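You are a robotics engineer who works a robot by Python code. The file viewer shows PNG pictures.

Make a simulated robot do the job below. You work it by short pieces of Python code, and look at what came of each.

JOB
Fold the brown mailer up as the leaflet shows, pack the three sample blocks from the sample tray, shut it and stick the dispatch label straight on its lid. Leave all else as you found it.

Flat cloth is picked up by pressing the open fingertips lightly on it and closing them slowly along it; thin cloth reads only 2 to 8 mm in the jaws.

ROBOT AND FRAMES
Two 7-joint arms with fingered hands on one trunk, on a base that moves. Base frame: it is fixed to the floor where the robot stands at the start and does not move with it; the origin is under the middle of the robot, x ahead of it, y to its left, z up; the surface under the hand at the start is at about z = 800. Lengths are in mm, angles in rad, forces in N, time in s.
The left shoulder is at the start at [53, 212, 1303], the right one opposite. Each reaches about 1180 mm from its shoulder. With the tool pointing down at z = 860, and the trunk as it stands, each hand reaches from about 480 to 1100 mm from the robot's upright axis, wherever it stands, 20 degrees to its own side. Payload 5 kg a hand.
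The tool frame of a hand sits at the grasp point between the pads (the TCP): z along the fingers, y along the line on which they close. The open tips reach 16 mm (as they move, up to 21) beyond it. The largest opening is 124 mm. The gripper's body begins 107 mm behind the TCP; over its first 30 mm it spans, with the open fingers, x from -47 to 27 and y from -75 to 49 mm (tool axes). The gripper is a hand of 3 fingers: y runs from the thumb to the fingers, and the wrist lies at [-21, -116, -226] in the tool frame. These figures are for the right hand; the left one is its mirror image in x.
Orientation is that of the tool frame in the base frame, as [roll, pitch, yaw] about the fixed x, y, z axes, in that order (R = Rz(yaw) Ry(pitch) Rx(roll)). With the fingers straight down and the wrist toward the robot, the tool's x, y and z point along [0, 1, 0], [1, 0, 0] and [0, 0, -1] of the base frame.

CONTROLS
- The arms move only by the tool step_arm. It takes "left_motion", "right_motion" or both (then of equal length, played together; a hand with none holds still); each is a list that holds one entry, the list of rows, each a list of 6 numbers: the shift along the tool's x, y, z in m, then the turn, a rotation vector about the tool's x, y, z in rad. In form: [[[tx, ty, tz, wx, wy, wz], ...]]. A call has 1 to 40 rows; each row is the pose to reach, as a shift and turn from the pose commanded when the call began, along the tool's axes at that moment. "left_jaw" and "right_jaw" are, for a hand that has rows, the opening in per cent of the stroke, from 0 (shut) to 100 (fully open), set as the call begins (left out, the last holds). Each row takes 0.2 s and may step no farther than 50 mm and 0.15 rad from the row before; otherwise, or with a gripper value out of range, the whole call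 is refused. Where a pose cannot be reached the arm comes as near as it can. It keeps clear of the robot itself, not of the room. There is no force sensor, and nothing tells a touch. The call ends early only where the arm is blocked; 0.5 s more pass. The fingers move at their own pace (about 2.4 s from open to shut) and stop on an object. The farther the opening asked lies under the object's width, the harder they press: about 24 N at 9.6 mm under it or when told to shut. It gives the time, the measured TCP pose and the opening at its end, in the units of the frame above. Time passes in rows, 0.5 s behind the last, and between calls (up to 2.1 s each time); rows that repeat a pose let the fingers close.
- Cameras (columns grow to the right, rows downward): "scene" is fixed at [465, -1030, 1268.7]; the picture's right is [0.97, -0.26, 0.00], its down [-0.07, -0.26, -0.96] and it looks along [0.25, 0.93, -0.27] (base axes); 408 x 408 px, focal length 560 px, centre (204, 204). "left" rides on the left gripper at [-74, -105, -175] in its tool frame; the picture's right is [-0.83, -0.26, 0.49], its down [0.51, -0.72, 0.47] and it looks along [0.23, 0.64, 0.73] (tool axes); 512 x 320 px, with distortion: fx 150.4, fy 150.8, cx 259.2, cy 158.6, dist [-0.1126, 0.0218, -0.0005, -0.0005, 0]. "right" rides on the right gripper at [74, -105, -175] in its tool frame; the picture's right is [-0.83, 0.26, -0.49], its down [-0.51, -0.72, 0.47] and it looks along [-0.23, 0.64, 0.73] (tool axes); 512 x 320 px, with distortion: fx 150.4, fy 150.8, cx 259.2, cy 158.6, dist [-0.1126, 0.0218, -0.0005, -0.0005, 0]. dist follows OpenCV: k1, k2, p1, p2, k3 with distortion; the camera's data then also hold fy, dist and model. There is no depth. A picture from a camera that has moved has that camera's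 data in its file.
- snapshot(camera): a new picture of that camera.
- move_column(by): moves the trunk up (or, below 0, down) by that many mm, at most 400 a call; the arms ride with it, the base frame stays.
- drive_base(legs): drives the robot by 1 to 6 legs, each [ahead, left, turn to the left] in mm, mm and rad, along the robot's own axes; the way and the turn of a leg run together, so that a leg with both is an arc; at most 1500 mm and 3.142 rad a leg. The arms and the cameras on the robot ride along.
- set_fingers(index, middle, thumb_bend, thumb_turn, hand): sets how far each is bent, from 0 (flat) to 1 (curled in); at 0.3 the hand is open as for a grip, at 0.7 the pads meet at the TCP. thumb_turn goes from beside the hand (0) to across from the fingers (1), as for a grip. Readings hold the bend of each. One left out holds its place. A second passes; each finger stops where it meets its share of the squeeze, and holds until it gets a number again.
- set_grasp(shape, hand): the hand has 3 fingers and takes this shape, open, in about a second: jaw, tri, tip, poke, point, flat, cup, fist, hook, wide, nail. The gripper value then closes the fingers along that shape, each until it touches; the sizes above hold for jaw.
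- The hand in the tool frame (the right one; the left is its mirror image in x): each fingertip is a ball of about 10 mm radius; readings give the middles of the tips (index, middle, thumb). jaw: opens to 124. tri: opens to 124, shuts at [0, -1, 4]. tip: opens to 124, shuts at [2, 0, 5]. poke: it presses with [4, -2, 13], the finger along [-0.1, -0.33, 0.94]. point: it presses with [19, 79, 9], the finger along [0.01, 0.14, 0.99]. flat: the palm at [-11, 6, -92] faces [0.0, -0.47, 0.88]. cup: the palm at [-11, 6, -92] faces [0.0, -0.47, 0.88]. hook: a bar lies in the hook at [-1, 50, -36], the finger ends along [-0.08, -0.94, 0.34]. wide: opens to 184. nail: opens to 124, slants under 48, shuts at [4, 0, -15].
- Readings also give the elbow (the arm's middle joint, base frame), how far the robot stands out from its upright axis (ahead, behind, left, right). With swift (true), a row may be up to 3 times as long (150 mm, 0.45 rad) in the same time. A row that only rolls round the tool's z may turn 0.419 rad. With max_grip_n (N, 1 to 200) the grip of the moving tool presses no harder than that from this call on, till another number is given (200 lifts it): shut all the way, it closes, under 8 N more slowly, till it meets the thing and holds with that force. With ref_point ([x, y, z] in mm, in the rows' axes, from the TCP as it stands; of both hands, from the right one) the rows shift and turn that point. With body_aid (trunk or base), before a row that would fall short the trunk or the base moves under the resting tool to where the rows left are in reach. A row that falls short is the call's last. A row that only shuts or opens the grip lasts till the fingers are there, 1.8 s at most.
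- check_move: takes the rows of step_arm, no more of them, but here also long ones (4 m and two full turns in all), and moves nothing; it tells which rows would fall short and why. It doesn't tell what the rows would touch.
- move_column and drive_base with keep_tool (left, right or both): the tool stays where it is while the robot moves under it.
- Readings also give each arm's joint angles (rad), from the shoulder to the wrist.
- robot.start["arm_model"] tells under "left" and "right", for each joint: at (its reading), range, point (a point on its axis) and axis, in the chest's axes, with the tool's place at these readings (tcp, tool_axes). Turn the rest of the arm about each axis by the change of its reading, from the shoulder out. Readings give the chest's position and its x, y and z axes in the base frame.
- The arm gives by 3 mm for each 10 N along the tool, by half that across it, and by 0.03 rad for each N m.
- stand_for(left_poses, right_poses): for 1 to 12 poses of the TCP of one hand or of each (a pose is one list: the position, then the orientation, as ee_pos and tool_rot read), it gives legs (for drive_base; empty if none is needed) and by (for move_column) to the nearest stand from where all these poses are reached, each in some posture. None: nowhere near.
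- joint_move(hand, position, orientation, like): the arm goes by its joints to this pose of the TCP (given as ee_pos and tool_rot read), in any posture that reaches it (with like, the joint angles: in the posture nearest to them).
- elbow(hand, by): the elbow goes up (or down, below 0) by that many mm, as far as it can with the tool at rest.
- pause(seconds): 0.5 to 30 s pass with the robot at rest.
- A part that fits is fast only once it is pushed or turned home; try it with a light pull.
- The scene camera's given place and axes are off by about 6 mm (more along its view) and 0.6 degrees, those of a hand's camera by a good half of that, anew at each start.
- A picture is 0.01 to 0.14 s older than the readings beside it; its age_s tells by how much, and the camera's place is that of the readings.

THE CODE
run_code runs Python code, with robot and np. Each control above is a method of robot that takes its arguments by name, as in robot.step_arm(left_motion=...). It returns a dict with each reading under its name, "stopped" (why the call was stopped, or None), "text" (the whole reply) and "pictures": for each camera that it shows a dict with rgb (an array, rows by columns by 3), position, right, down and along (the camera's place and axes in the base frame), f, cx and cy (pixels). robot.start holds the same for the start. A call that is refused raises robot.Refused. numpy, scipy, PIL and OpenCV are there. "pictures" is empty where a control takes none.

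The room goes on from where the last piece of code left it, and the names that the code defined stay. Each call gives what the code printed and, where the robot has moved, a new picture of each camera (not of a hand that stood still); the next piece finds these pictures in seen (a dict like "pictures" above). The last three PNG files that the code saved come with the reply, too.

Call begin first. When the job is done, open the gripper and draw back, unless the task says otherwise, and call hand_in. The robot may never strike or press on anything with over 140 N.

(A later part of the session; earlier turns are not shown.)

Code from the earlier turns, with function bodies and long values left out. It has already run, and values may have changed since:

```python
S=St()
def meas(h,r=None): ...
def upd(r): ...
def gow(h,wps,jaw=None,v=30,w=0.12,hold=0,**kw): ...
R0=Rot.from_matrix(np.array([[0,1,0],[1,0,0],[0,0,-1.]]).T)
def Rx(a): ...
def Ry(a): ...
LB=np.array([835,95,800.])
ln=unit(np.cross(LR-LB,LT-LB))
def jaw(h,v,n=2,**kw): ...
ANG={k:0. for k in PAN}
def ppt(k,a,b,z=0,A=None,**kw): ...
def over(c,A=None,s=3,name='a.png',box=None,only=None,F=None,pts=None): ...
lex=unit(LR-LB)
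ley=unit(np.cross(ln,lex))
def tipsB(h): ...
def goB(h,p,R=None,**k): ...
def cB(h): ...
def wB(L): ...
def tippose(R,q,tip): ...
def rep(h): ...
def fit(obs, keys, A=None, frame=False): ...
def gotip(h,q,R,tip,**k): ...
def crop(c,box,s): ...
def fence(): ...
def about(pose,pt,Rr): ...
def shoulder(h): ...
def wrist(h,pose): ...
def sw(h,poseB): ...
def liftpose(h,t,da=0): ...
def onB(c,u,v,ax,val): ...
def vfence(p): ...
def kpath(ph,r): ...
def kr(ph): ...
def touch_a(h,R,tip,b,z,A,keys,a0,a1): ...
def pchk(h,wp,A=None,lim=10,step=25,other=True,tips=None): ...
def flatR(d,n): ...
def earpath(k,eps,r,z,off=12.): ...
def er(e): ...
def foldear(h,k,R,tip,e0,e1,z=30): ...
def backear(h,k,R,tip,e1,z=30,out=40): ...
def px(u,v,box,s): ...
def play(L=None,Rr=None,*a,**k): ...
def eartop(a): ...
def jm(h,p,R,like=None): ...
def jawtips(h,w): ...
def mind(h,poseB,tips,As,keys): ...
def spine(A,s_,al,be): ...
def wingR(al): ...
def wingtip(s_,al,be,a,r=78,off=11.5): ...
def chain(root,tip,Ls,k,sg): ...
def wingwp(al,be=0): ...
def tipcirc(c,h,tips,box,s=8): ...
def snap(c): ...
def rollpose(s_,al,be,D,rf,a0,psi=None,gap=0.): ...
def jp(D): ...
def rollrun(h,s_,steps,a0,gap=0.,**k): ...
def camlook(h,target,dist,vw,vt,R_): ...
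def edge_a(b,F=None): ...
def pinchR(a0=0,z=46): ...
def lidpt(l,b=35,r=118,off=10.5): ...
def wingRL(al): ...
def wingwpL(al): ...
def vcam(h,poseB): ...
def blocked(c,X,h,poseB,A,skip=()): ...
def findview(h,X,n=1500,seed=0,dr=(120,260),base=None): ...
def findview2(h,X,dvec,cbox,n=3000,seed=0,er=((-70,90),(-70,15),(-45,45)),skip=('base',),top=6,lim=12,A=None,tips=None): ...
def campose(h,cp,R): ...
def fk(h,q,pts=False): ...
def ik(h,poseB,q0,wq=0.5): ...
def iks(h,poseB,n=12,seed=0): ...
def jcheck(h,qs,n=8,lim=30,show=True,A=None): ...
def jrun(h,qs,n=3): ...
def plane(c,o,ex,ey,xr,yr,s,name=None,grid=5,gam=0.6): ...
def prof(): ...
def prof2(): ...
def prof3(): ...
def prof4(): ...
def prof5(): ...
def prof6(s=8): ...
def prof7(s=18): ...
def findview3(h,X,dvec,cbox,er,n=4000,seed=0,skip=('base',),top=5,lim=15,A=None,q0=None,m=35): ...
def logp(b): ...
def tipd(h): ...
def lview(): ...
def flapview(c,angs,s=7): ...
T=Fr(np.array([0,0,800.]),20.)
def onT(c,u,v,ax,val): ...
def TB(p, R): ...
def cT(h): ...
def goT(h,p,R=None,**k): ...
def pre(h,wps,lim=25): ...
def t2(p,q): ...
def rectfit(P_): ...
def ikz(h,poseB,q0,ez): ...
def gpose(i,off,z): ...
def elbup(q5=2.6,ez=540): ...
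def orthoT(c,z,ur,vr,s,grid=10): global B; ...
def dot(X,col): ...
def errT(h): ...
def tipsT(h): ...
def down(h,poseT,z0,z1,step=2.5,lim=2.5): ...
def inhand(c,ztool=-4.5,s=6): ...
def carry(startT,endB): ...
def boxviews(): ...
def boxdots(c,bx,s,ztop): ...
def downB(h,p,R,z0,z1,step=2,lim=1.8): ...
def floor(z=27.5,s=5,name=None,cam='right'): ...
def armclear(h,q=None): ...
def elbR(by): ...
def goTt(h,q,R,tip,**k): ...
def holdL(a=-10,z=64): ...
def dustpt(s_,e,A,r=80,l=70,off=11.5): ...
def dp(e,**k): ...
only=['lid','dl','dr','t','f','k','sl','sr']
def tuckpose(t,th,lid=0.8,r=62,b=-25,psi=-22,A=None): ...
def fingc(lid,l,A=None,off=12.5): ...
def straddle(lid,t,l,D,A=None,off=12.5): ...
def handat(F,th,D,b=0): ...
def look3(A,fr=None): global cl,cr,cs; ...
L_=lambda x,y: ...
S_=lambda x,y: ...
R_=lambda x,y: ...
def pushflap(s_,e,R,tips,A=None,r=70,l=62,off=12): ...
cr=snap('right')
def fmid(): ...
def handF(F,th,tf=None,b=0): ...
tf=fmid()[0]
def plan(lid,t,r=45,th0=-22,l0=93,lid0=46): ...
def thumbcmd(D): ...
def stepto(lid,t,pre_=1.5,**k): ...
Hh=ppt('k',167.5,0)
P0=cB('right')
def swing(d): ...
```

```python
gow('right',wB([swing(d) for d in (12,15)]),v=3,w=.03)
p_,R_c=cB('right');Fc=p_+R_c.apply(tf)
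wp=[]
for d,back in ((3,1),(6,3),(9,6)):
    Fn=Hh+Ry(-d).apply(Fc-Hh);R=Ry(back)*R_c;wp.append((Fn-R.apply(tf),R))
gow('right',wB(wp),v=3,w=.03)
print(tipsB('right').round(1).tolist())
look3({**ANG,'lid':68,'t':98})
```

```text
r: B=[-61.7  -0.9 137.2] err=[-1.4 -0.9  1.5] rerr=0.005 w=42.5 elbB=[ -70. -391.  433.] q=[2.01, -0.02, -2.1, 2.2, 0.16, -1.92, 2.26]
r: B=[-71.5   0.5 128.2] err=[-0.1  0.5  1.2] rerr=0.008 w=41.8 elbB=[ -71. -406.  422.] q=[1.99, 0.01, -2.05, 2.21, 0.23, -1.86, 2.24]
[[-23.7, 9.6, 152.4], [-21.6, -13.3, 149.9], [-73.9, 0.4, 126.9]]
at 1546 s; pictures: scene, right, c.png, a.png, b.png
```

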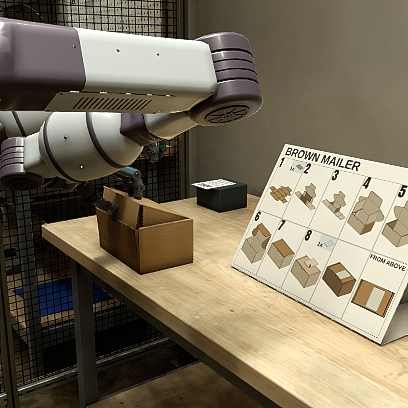

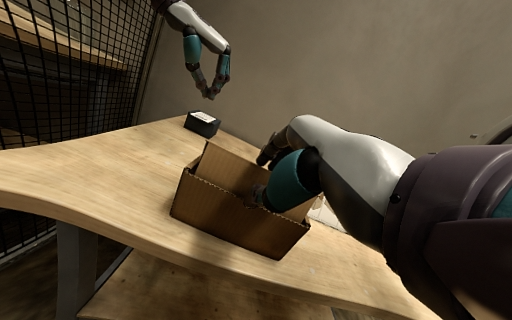

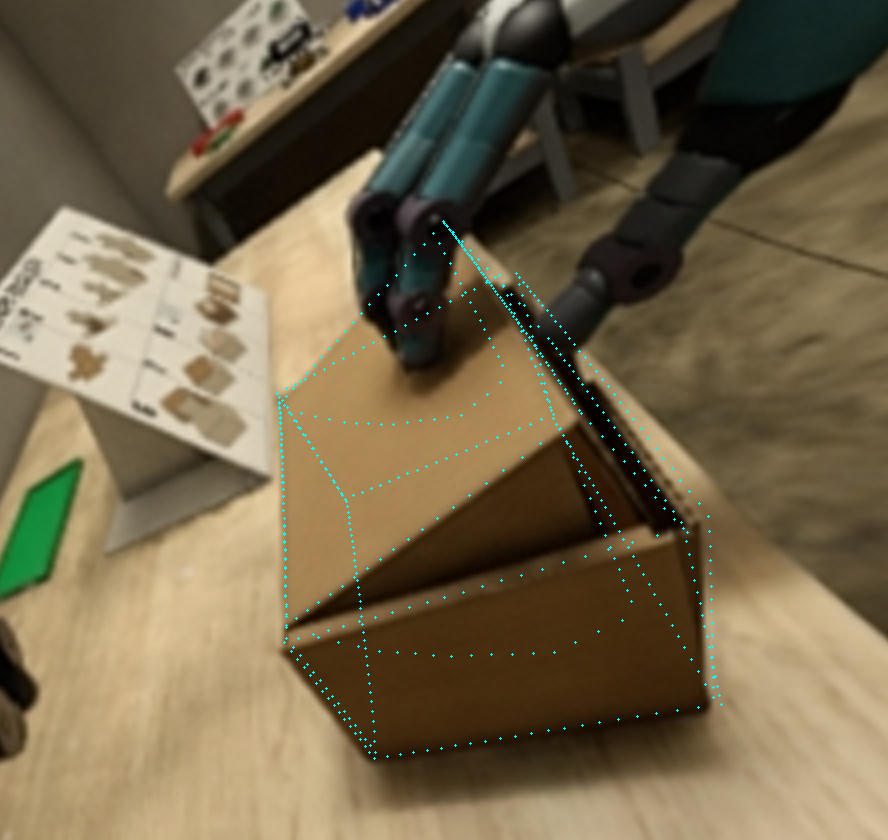

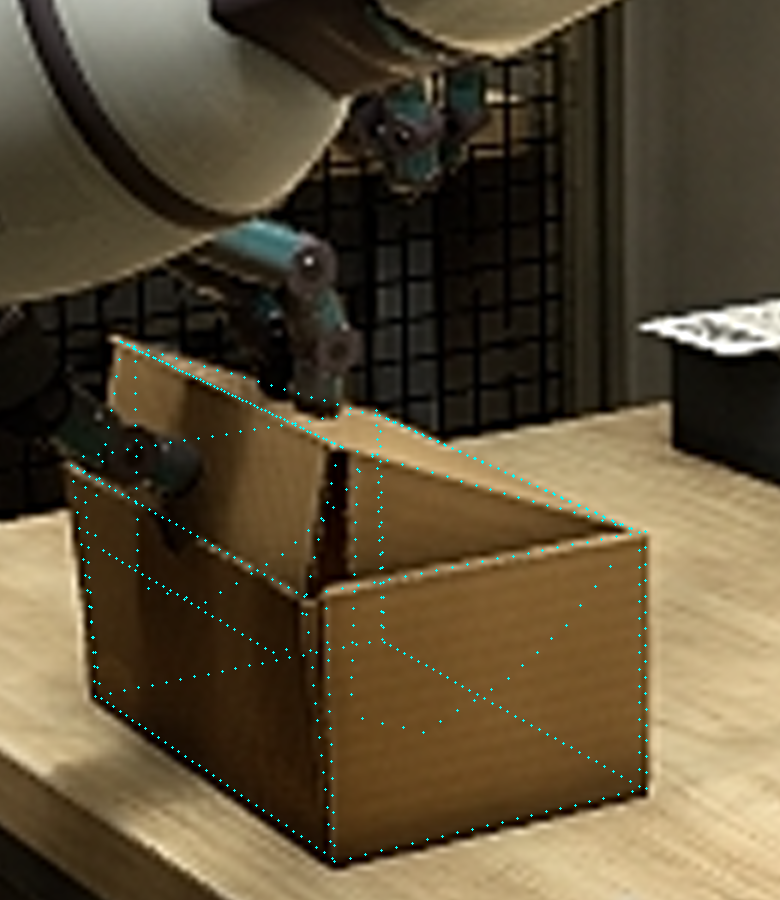

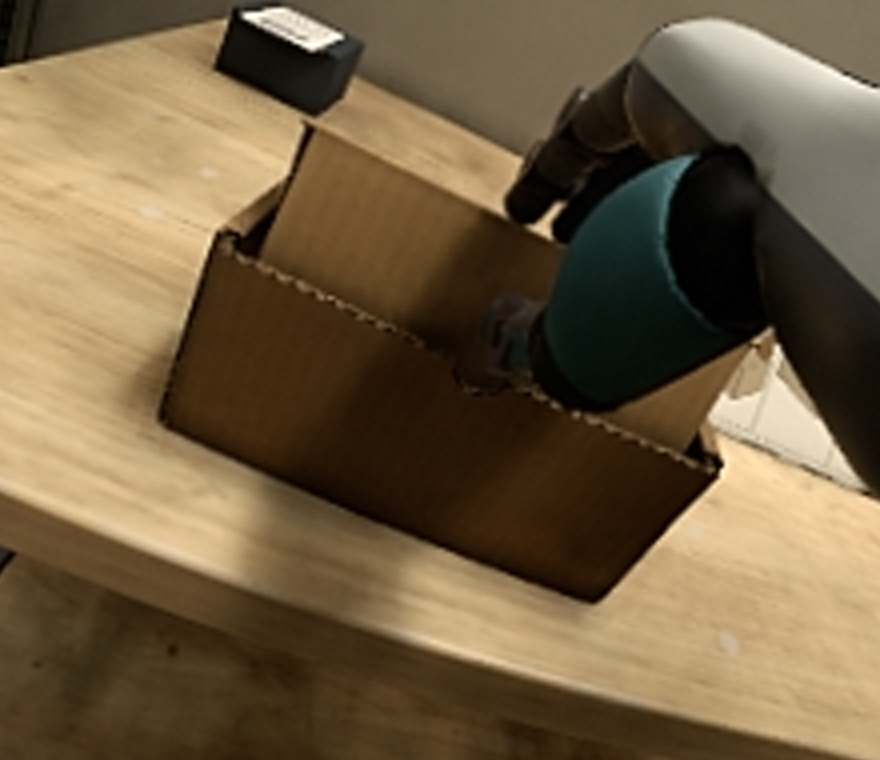

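```python
gow('right',wB([handF(fingc(70,103),22,tf),handF(fingc(72,102),12,tf)]),v=3,w=.04)
upd(robot.set_fingers(thumb_bend=0.35,hand='right'));upd(robot.pause(seconds=.5))
print(tipsB('right').round(1).tolist())
for lid in (77,82,86,90):
    goB('right',*handF(fingc(lid,102),10,tf),v=3,w=.04)
print(tipsB('right').round(1).tolist())
look3({**ANG,'lid':89,'t':88})
```

```text
r: B=[-7.84e+01  1.00e-01  1.41e+02] err=[0.  0.1 0.4] rerr=0.007 w=40.8 elbB=[ -75. -449.  434.] q=[1.99, 0.12, -1.85, 2.2, 0.56, -1.67, 2.12]
[[-27.7, 9.3, 148.5], [-24.4, -13.7, 145.7], [-140.2, -9.8, 123.4]]
r: B=[-82.6   0.6 135.7] err=[-0.4  0.6  1.5] rerr=0.009 w=103.1 elbB=[ -72. -455.  425.] q=[1.98, 0.12, -1.84, 2.2, 0.58, -1.66, 2.11]
r: B=[-8.530e+01  1.000e-01  1.271e+02] err=[-0.4  0.1  1.4] rerr=0.009 w=103.1 elbB=[ -74. -455.  422.] q=[1.97, 0.12, -1.85, 2.2, 0.57, -1.66, 2.12]
r: B=[-87.3  -0.5 120.5] err=[-0.7 -0.5  1.8] rerr=0.009 w=103.1 elbB=[ -73. -455.  418.] q=[1.96, 0.12, -1.87, 2.19, 0.56, -1.65, 2.13]
r: B=[-88.6  -0.2 113.4] err=[-0.9 -0.2  1.8] rerr=0.009 w=103.1 elbB=[ -77. -453.  413.] q=[1.95, 0.11, -1.88, 2.19, 0.54, -1.65, 2.13]
[[-37.5, 9.1, 119.3], [-35.0, -14.2, 115.7], [-150.8, -10.1, 97.8]]
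at 1553 s; pictures: scene, right, c.png, a.png, b.png
```

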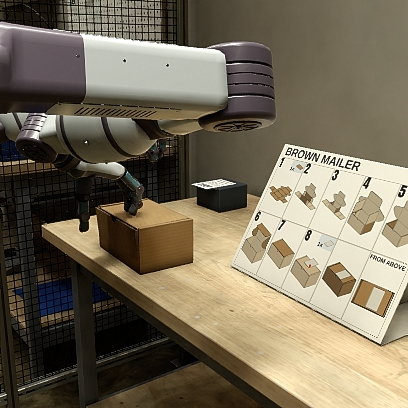

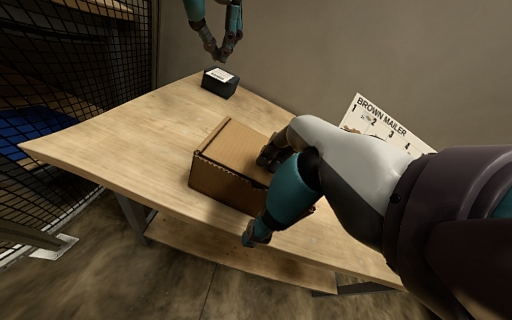

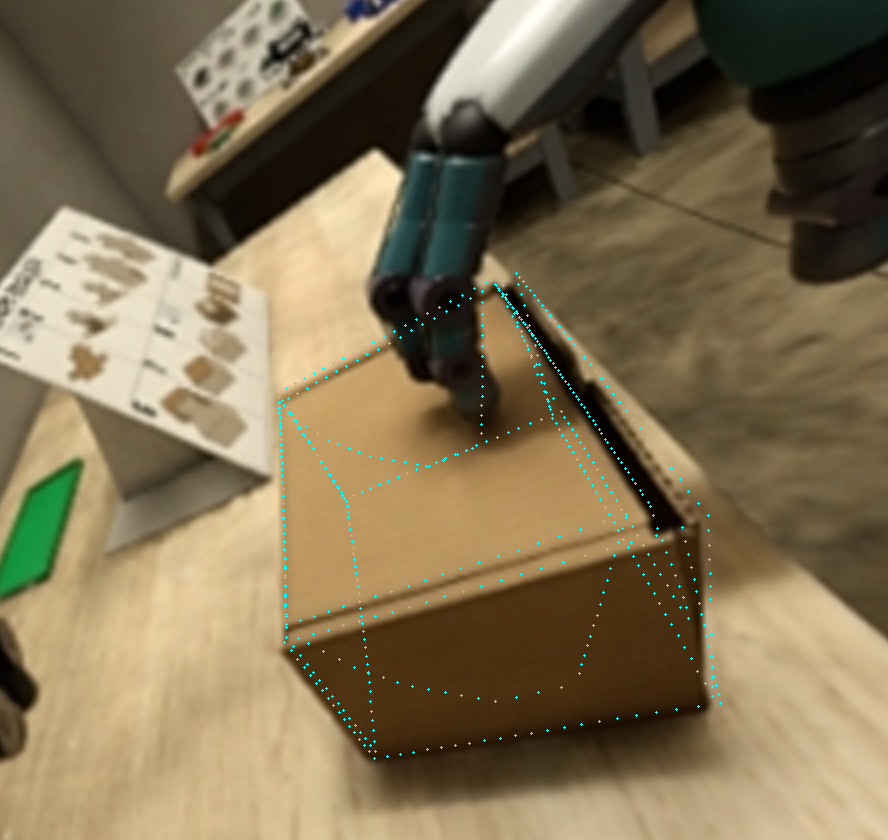

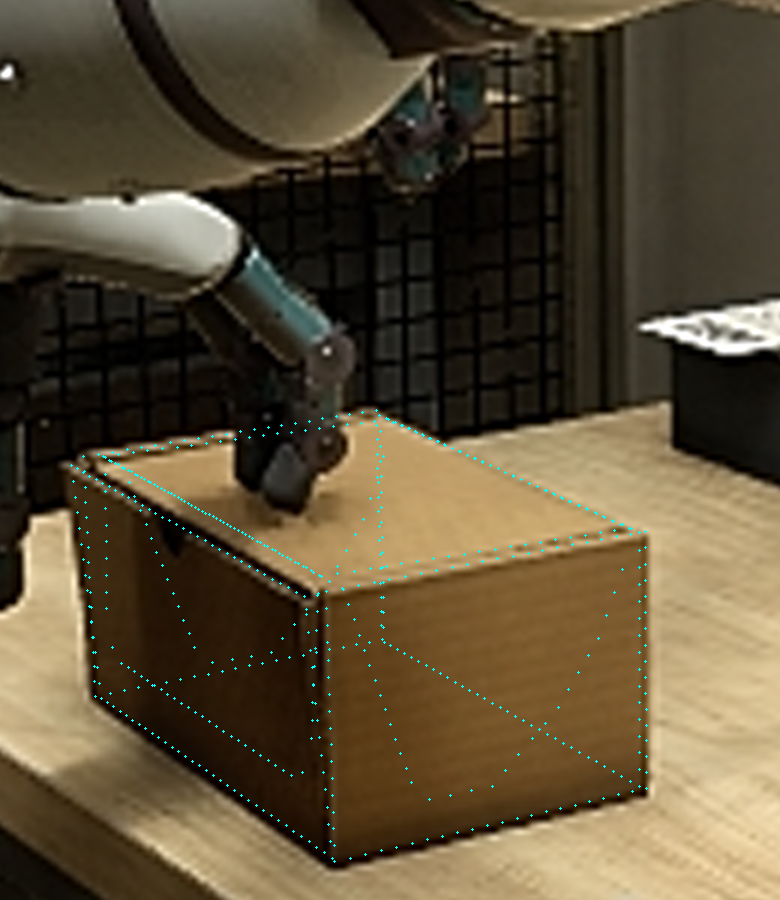

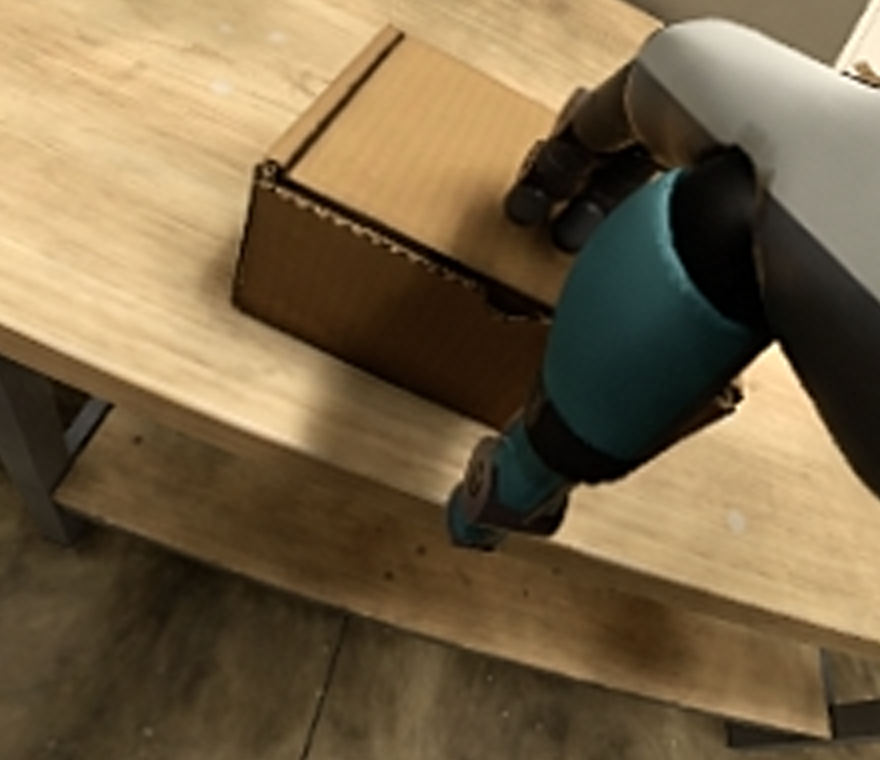

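```python
ANG.update(lid=90,t=88)
goB('right',*handF(fingc(92.5,102),10,tf),v=2,hold=4)
print(tipsB('right').round(1).tolist())
cs=snap('scene');over(cs,name='d.png',s=6,box=(85,130,215,280),only=[])
for lid in (89,86,82,76):
    goB('right',*handF(fingc(lid,102),10,tf),v=2)
upd(robot.pause(seconds=3))
print(tipsB('right').round(1).tolist())
look3({**ANG,'lid':89,'t':88})
```

```text
r: B=[-8.840e+01 -1.000e-01  1.077e+02] err=[-0.1 -0.1  0.6] rerr=0.009 w=103.1 elbB=[ -74. -451.  412.] q=[1.94, 0.11, -1.89, 2.18, 0.53, -1.65, 2.13]
[[-37.3, 9.1, 113.6], [-35.3, -14.2, 110.0], [-150.5, -10.1, 92.1]]
r: B=[-87.7  -0.7 113.8] err=[-0.2 -0.7  0.4] rerr=0.006 w=103.1 elbB=[ -75. -452.  412.] q=[1.95, 0.12, -1.88, 2.19, 0.54, -1.65, 2.12]
r: B=[-88.4  -0.  120.3] err=[-1.8 -0.   1.6] rerr=0.006 w=103.1 elbB=[ -75. -453.  414.] q=[1.95, 0.12, -1.86, 2.19, 0.55, -1.66, 2.12]
r: B=[-85.2  -0.3 125.9] err=[-0.3 -0.3  0.2] rerr=0.006 w=103.1 elbB=[ -75. -454.  419.] q=[1.97, 0.12, -1.86, 2.2, 0.57, -1.66, 2.12]
r: B=[-8.260e+01  1.000e-01  1.373e+02] err=[-1.1  0.1  1.4] rerr=0.006 w=103.1 elbB=[ -76. -456.  425.] q=[1.98, 0.12, -1.84, 2.2, 0.59, -1.66, 2.1]
[[-31.6, 9.2, 143.0], [-29.7, -14.1, 139.4], [-145.0, -9.8, 121.7]]
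at 1562 s; pictures: scene, right, c.png, a.png, b.png
```

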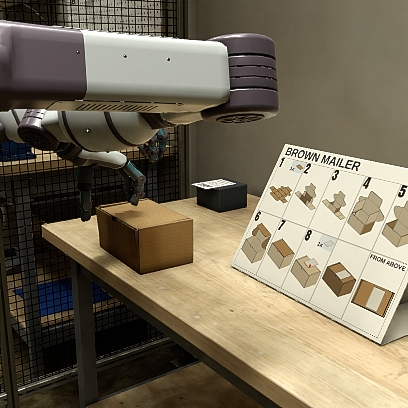

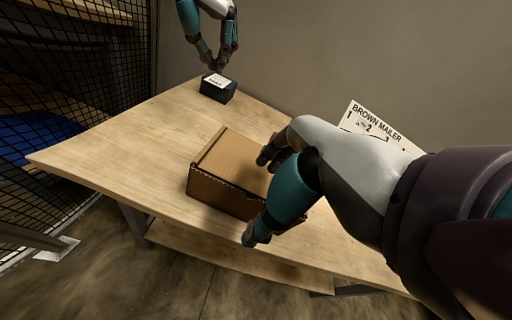

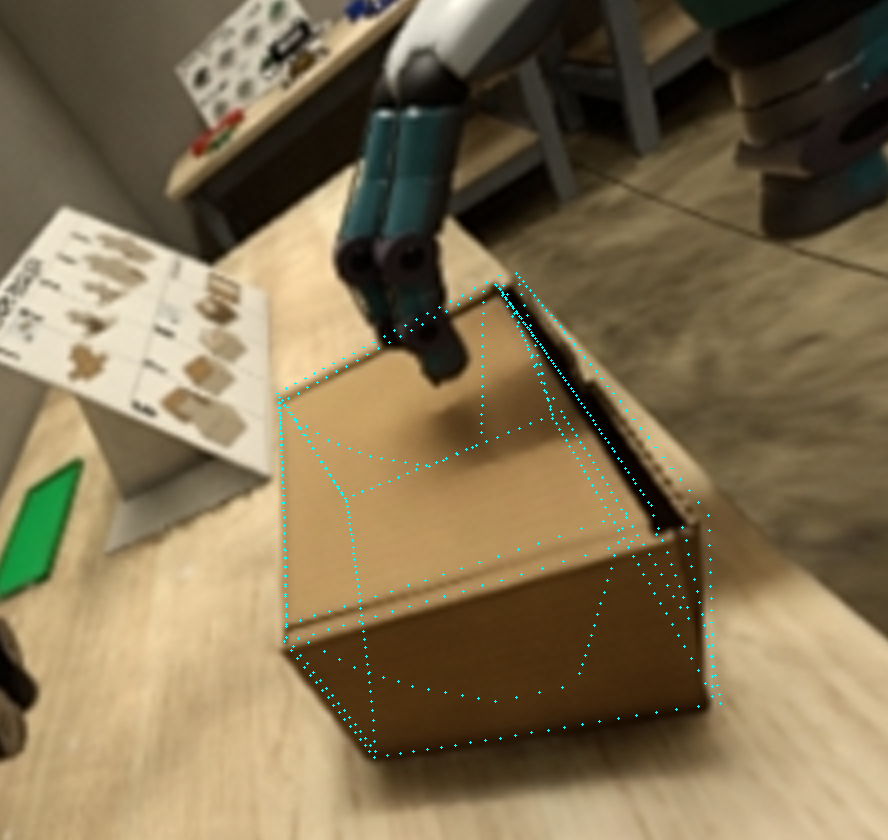

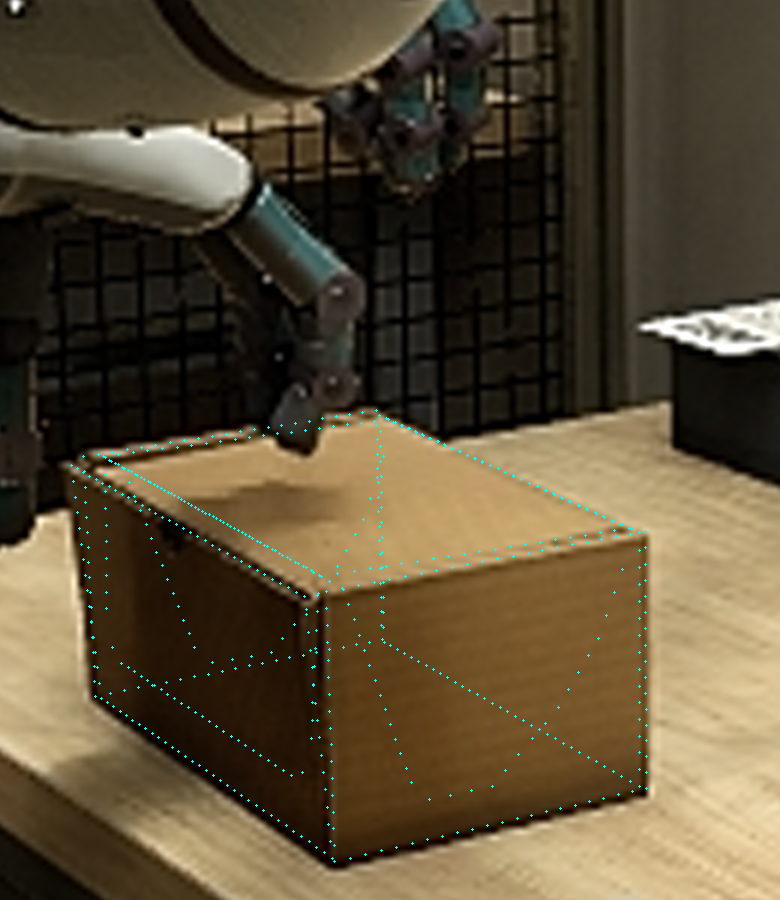

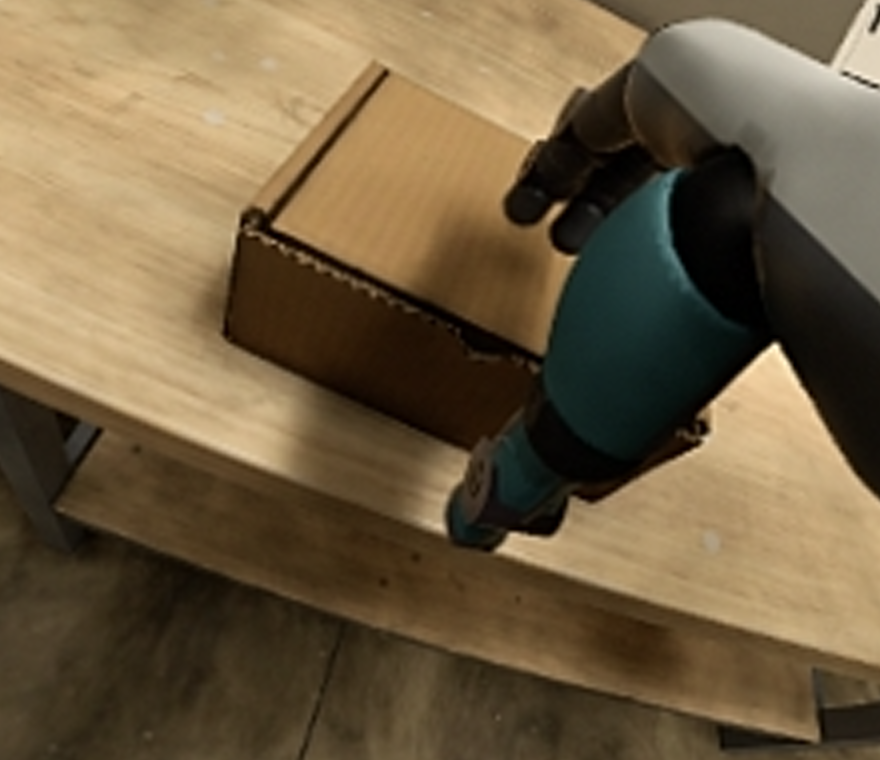

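```python
tt=np.array(S.last['right_fingertips'][2],float);print(tt)
Rt=Ry(-24)*Rx(8)*R0
wp=[tippose(Rt,[-125,-3,105],tt),tippose(Rt,[-98,-3,80],tt)]
bad=pre('right',wp,lim=8)
gow('right',wB(wp),v=10,w=.06)
for a in (-88,-84,-80,-76,-72):
    gotip('right',[a,-3,80],Rt,tt,v=2,quiet=True);print(a,rep('right')[:60],tipsB('right')[2].round(1))
look3({**ANG,'lid':90,'t':90,'f':90})
```

```text
[-10.  -64.    2.9]
   [ 1.99  0.05 -1.96  2.2   0.35 -1.78  2.19] 0.0 484 {'leaflet': 283, 'box': 186, 'table': 264}
   [ 1.97  0.06 -2.    2.13  0.31 -1.71  2.18] 0.0 509 {'leaflet': 279, 'box': 158, 'table': 238}
r: B=[-41.6   6.  109.5] err=[-0.3 -0.5 -0.4] rerr=0.004 w=103.0 elbB=[ -72. -429.  420.] q=[1.98, 0.06, -2.0, 2.13, 0.32, -1.7, 2.19]
-88 r: B=[-31.9   7.  109.5] err=[-0.7  0.5 -0.4] rerr=0.004 w=1 [-88.7  -2.7  79.7]
-84 r: B=[-27.6   7.3 111.3] err=[-0.3  0.8  1.4] rerr=0.005 w=1 [-84.3  -2.5  81.4]
-80 r: B=[-25.3   6.6 112.5] err=[-2.1  0.1  2.6] rerr=0.006 w=1 [-82.1   3.1  84.2]
-76 r: B=[-19.3   6.5 110.5] err=[ 0.  -0.   0.6] rerr=0.006 w=1 [-78.    5.5  83.1]
-72 r: B=[-14.8   7.2 110.7] err=[0.5 0.7 0.8] rerr=0.005 w=108. [-77.5   2.1  80.3]
at 1570 s; pictures: scene, right, c.png, a.png, b.png
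```

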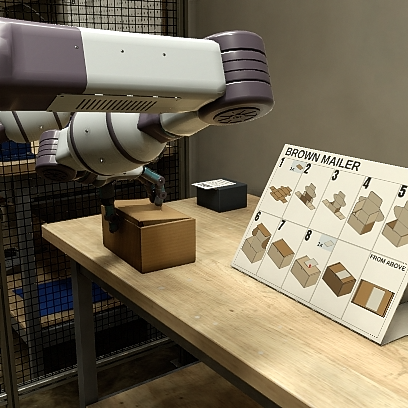

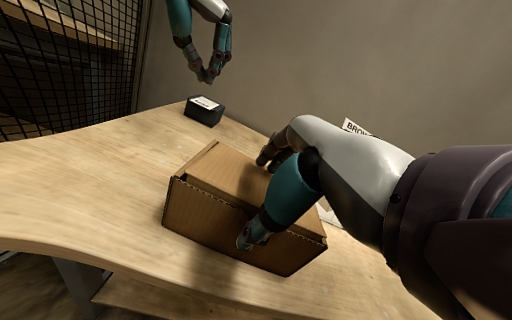

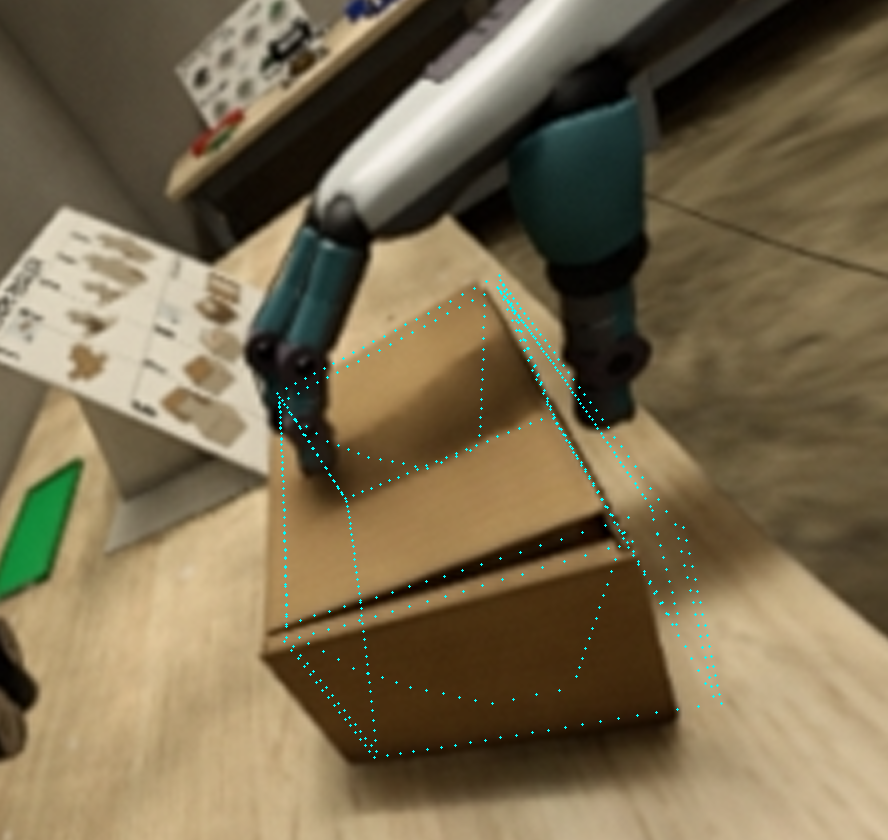

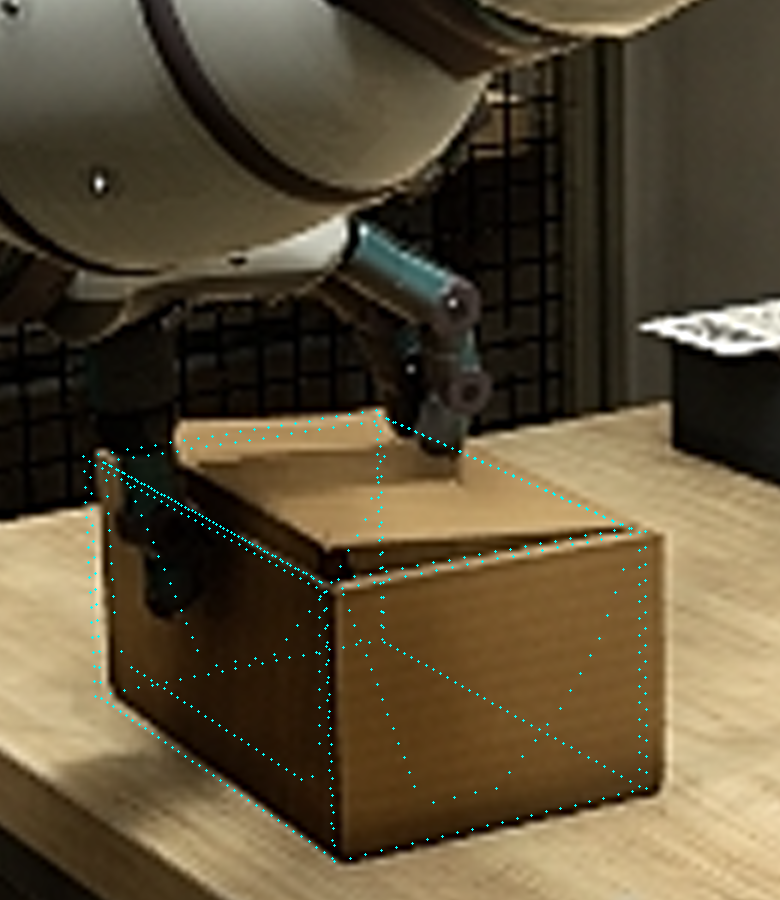

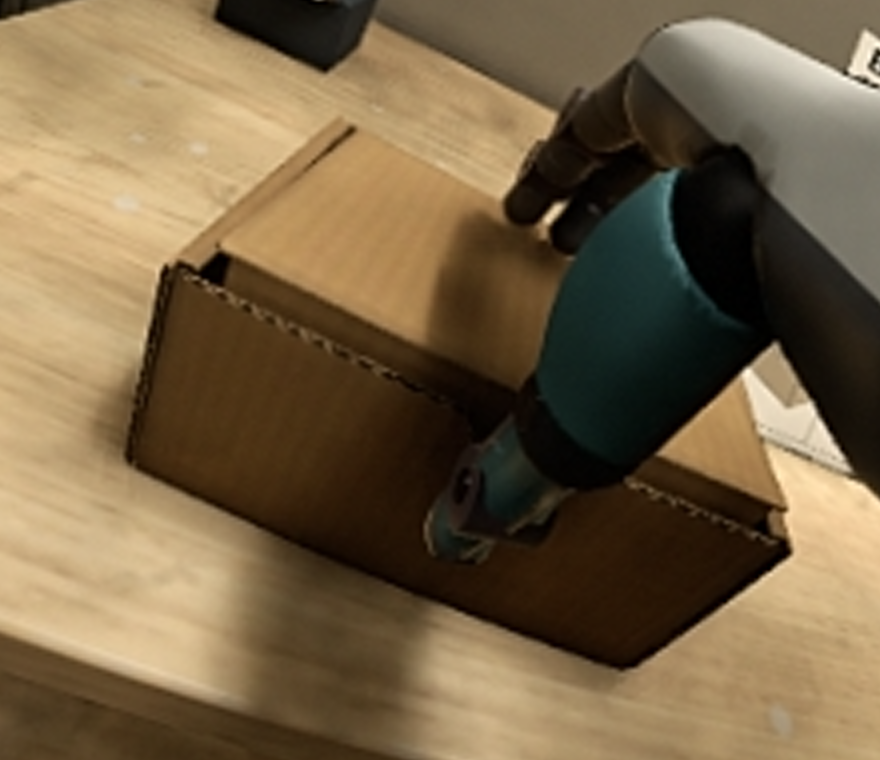

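```python
R_=lambda x,y:(cr,130+x/4,110+y/4)
obs=[(*L_(676,716),'sl',(-67,107)),(*L_(348,762),'sl',(67,107)),(*L_(262,656),'sl',(67,210)),
(*S_(343,860),'sr',(-67,-107)),(*S_(663,790),'sr',(67,-107)),(*S_(665,536),'sr',(67,-210)),(*S_(100,455),'f',(-167.5,103.5)),(*S_(112,692),'f',(-66,103.5)),(*S_(333,590),'f',(-167.5,-103.5)),(*S_(328,547),'lid',(297.5,-96)),
(*R_(168,266),'f',(-167.5,103.5)),(*R_(790,548),'f',(-167.5,-103.5)),(*R_(128,460),'f',(-66,103.5)),(*R_(625,668),'f',(-66,-103.5)),(*R_(217,248),'lid',(297.5,96)),(*R_(785,508),'lid',(297.5,-96)),(*L_(603,512),'lid',(297.5,96)),(*S_(630,530),'k',(167.5,-96))]
A3,F3=fit(obs,['f','k','lid'],{**ANG,'lid':83,'f':90},frame=True)
B=F3;ANG.update(A3);print(T.i(B.p([0,0,0])),B.yaw)
p_,R_c=cB('right');goB('right',p_+[-18,0,18],R_c,v=5)
tf=fmid()[0]
goB('right',*handF(fingc(76,108),5,tf),v=10,w=.06)
print(tipsB('right').round(1).tolist())
look3(ANG)
```

```text
{'f': 88.7, 'k': 90.1, 'lid': 84.1, 'da': 9.3, 'db': 2.9, 'dyaw': -1.9} res [ 1.6  1.   0.5  0.1 -1.1 -1.4 -0.1 -1.  -0.8 -0.9 -1.3 -1.3  1.4  0.
  2.2 -0.4 -1.  -0.5  0.2 -0.4  2.1  2.6 -3.4  0.8  2.6  1.2 -2.9 -0.5
  0.3 -0.4 -1.   0.4  0.9 -0.7  1.6 -0.7]
[709.23731293 -13.10644749   0.        ] 16.40050556060295
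r: B=[-43.    3.8 128.3] err=[-0.3  1.   0.4] rerr=0.004 w=102.4 elbB=[ -69. -439.  435.] q=[2.0, 0.07, -1.97, 2.13, 0.35, -1.69, 2.17]
r: B=[-89.8  -1.3 142.9] err=[-1.5 -1.3  1.6] rerr=0.007 w=102.4 elbB=[ -70. -464.  433.] q=[1.99, 0.12, -1.79, 2.16, 0.7, -1.63, 2.09]
[[-38.3, 7.9, 144.3], [-36.7, -15.4, 140.5], [-152.8, -11.0, 133.2]]
at 1573 s; pictures: scene, right, c.png, a.png, b.png
```

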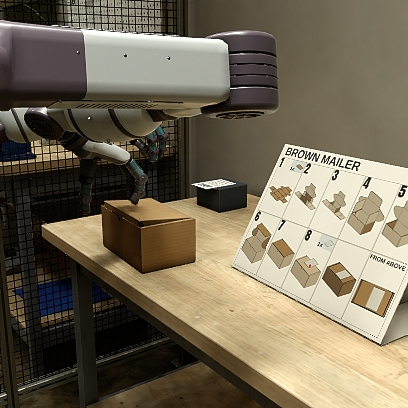

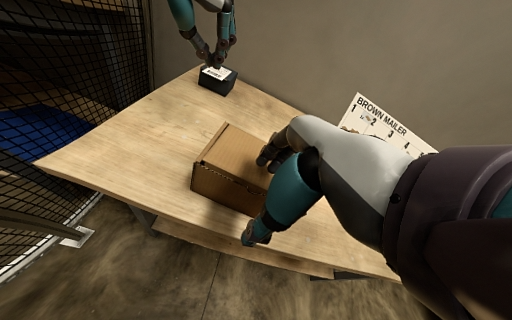

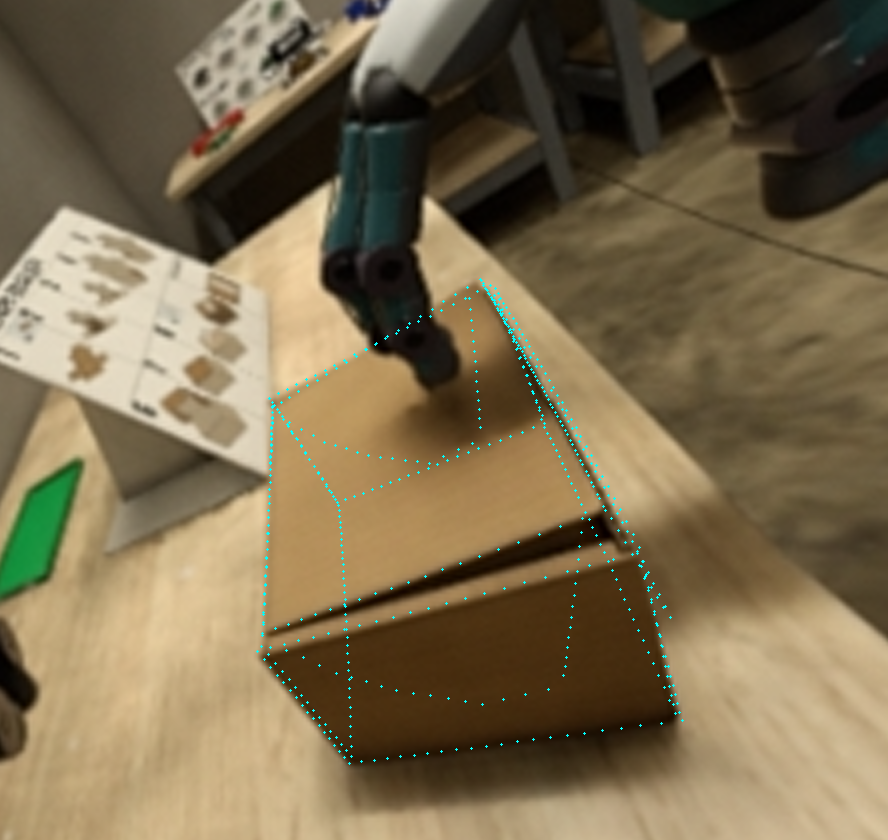

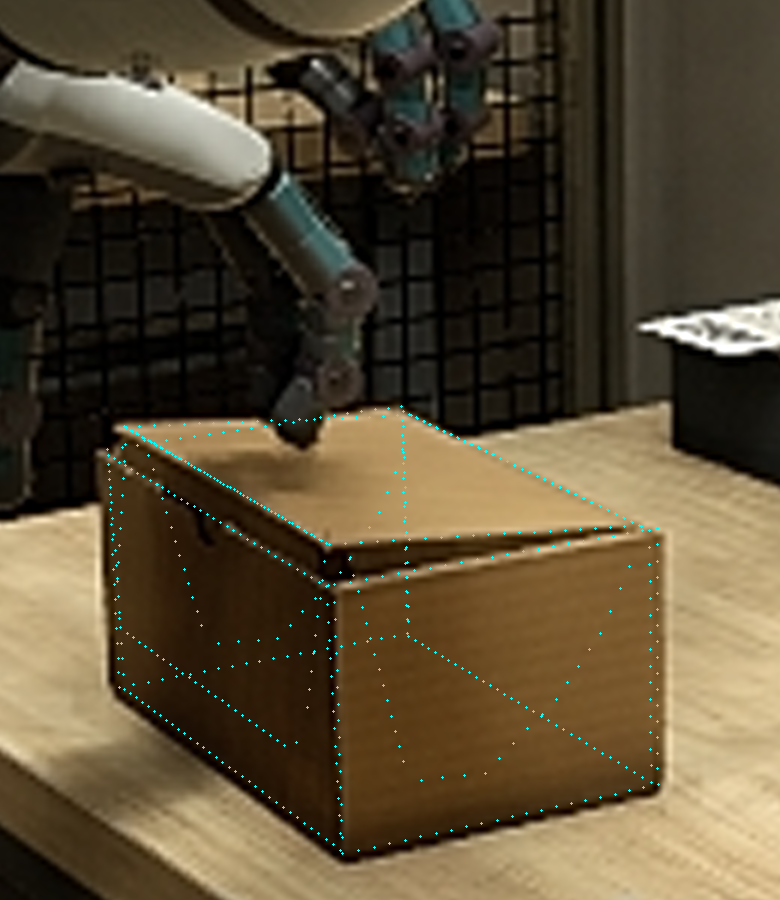

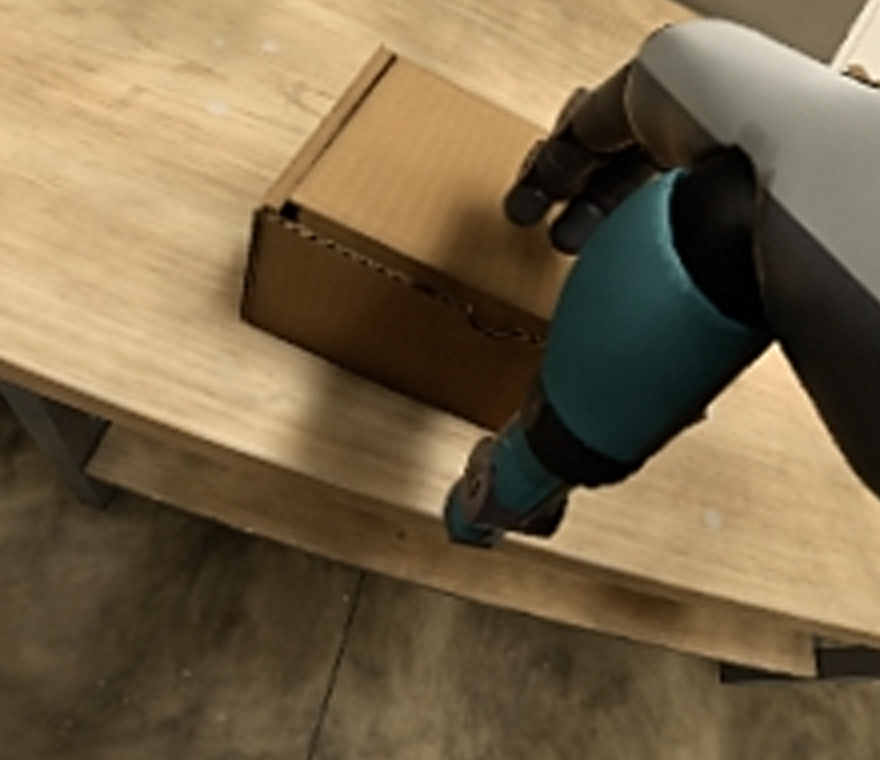

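```python
for lid in (83,87,90,92,94,96,98):
    goB('right',*handF(fingc(lid,108),5,tf),v=2,quiet=True)
    e_=B.R.inv().apply(meas('right')[0]-S.cmd['right'][0]);print(lid,e_.round(1),tipsB('right')[:2].round(1).tolist())
    if e_[2]>4: break
upd(robot.pause(seconds=1))
cl=snap('left');over(cl,{**ANG,'lid':lid-1},name='d.png',s=4,box=(260,10,482,220),only=only)
for l_ in (lid-2,lid-4,lid-6,88,84,78):
    goB('right',*handF(fingc(l_,108),5,tf),v=1,quiet=True)
upd(robot.pause(seconds=10))
cl=snap('left');cs=snap('scene')
over(cl,{**ANG,'lid':90},name='c.png',s=4,box=(260,10,482,220),only=only)
over(cs,name='a.png',s=6,box=(85,130,215,280),only=[])
```

```text
83 [0.1 0.  1.2] [[-40.6, 9.2, 131.1], [-39.0, -14.1, 127.4]]
87 [-1.2  1.1  1.8] [[-43.4, 10.2, 124.4], [-41.8, -13.1, 120.6]]
90 [-0.3  1.5  2.1] [[-43.2, 10.7, 118.9], [-41.6, -12.6, 115.1]]
92 [-0.4  1.4  1.2] [[-43.7, 10.5, 114.2], [-42.1, -12.7, 110.4]]
94 [-0.6 -0.7  1.5] [[-44.2, 8.5, 110.7], [-42.6, -14.8, 106.9]]
96 [-1.   0.3  5.2] [[-44.7, 9.6, 111.2], [-44.2, -13.7, 108.6]]
at 1599 s; pictures: scene, right, d.png, c.png, a.png
```

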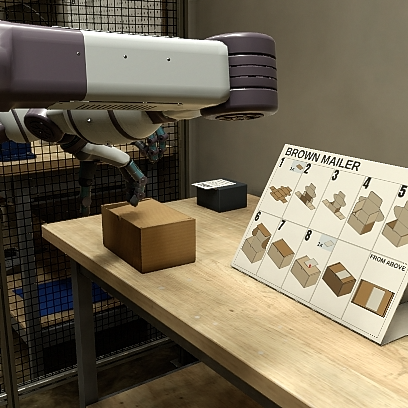

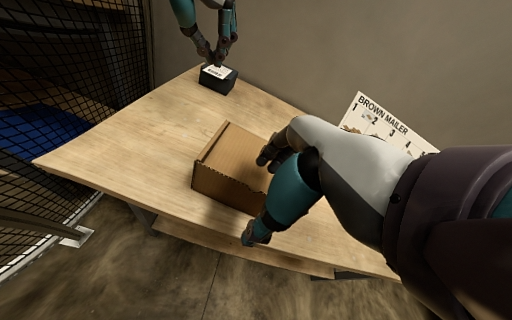

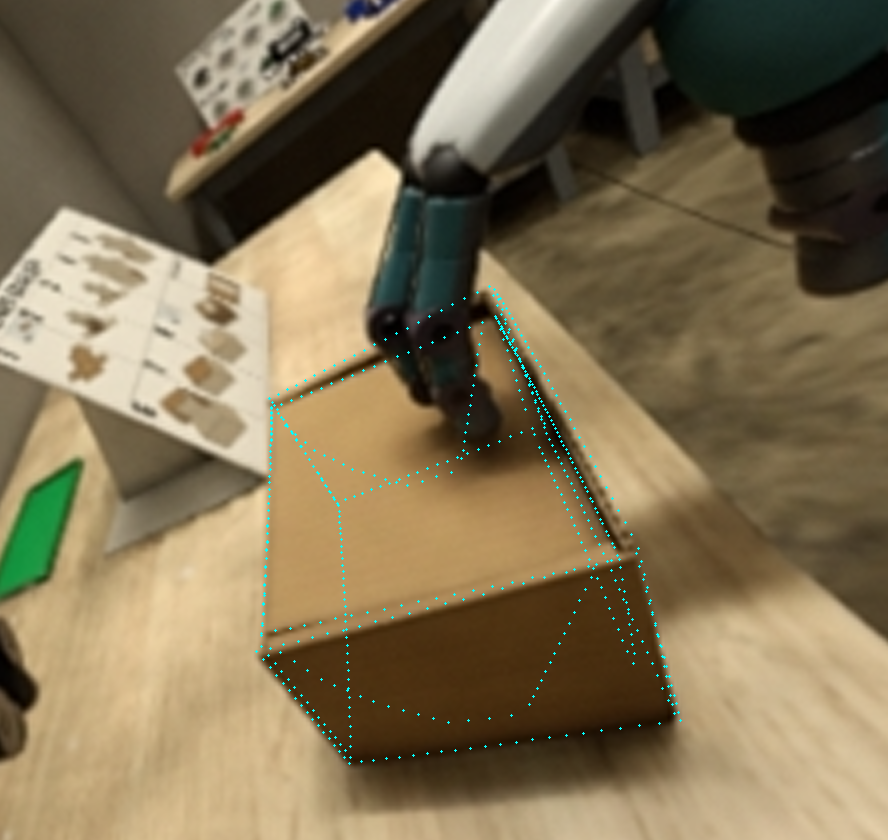

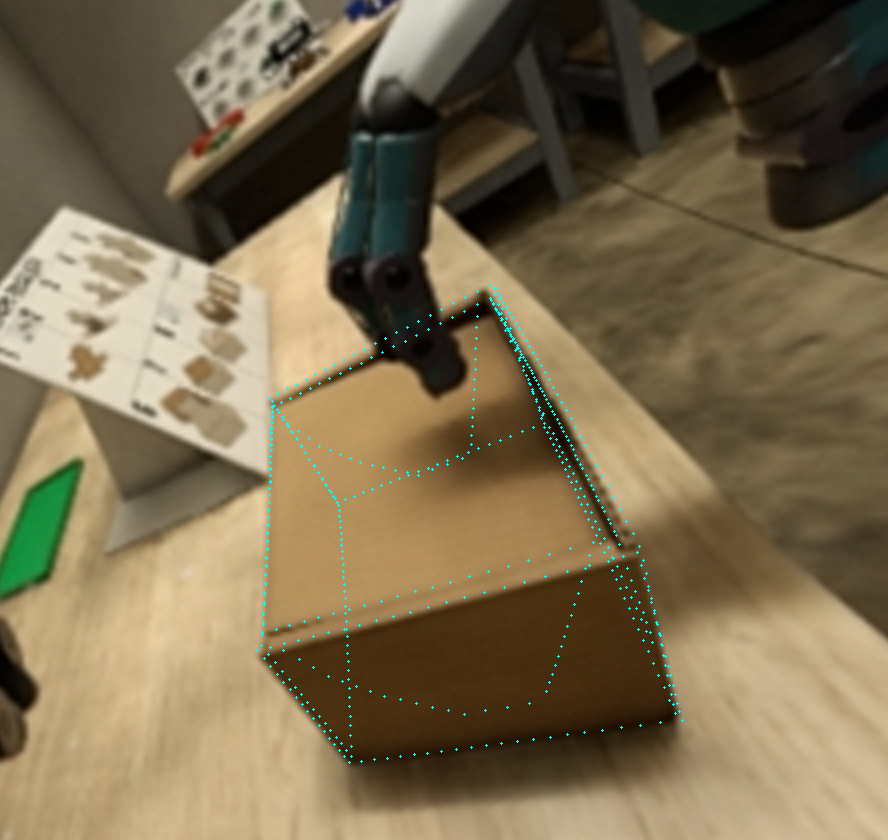

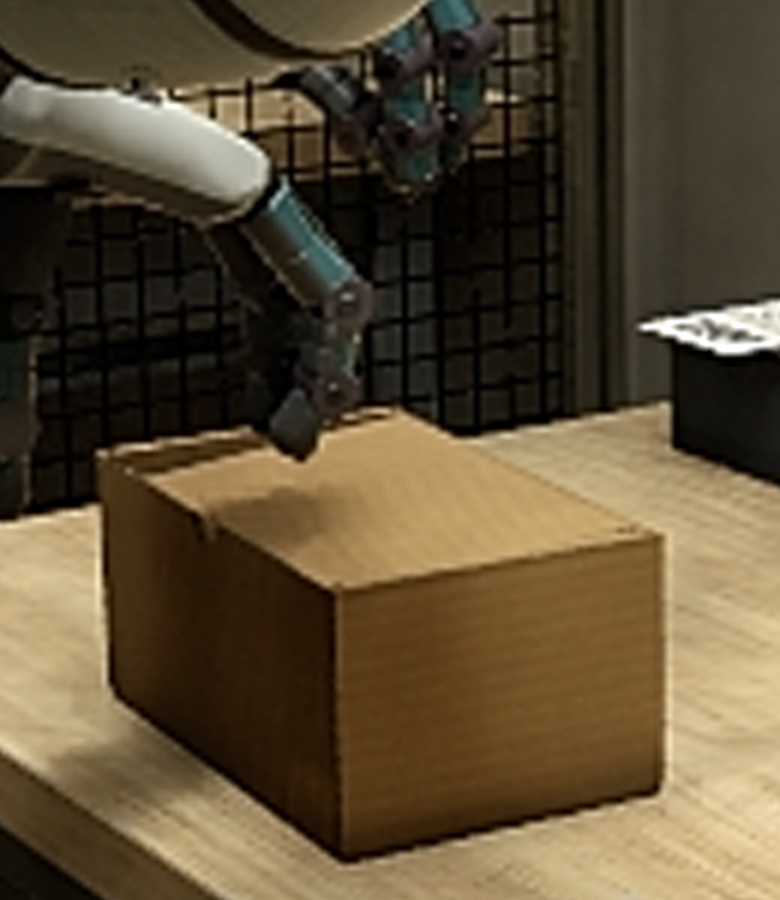

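```python
ANG.update(lid=93.5,t=90,f=89.3)
goB('right',[-80,-20,230],Rx(8)*R0,v=20)
upd(robot.set_grasp(shape='jaw',hand='right'));jaw('right',jp(22),8)
Xl=LB+lex*335+ley*70;print(T.i(Xl),ln)
XB=B.i(Xl);nB=B.R.inv().apply(ln);nB=nB if nB[2]>0 else -nB
cc=XB+nB*190
print(XB,cc)
out=findview3('right',XB,B.R.inv().apply(lex),[(cc[0]-30,cc[0]+30),(cc[1]-40,cc[1]+40),(cc[2]-10,cc[2]+60)],[(-100,30),(-50,30),(-40,40)],n=4000,top=6,lim=45,m=110)
```

```text
r: B=[-79.3 -21.1 231.8] err=[ 0.7 -1.1  1.8] rerr=0.007 w=102.2 elbB=[ -72. -500.  477.] q=[2.07, 0.2, -1.62, 2.17, 0.94, -1.63, 1.97]
[ 836.5572344  -532.46392998   61.2565889 ] [-0.83444321 -0.26361763  0.48395275]
[ 159.67490775 -510.33957407   61.2565889 ] [  -6.56053328 -513.62399877  153.20761226]
0.71 [-20.0, -36.0, -9.0] tcp [158.0, -672.0, 78.0] cam [23.0, -517.0, 148.0] [122.0, 144.0] [1.93, 1.12, -2.06, 1.93, -0.11, -1.22, 1.89]
0.71 [-42.0, -48.0, 8.0] tcp [129.0, -666.0, 104.0] cam [8.0, -491.0, 149.0] [110.0, 192.0] [1.93, 1.07, -2.15, 2.0, -0.25, -1.58, 2.23]
0.71 [-14.0, -34.0, -24.0] tcp [141.0, -676.0, 110.0] cam [19.0, -503.0, 158.0] [116.0, 129.0] [2.05, 1.09, -2.15, 1.99, -0.03, -1.39, 1.69]
0.79 [-19.0, -39.0, -25.0] tcp [116.0, -664.0, 135.0] cam [6.0, -480.0, 168.0] [110.0, 146.0] [2.1, 1.05, -2.22, 2.07, -0.03, -1.59, 1.77]
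0.8 [-28.0, -33.0, -6.0] tcp [125.0, -670.0, 84.0] cam [9.0, -505.0, 165.0] [123.0, 147.0] [1.94, 1.14, -2.04, 2.01, -0.01, -1.34, 1.9]
0.8 [-21.0, -39.0, -25.0] tcp [109.0, -663.0, 128.0] cam [8.0, -474.0, 162.0] [115.0, 139.0] [2.11, 1.02, -2.25, 2.06, 0.01, -1.64, 1.8]
at 1608 s; pictures: scene, right
```

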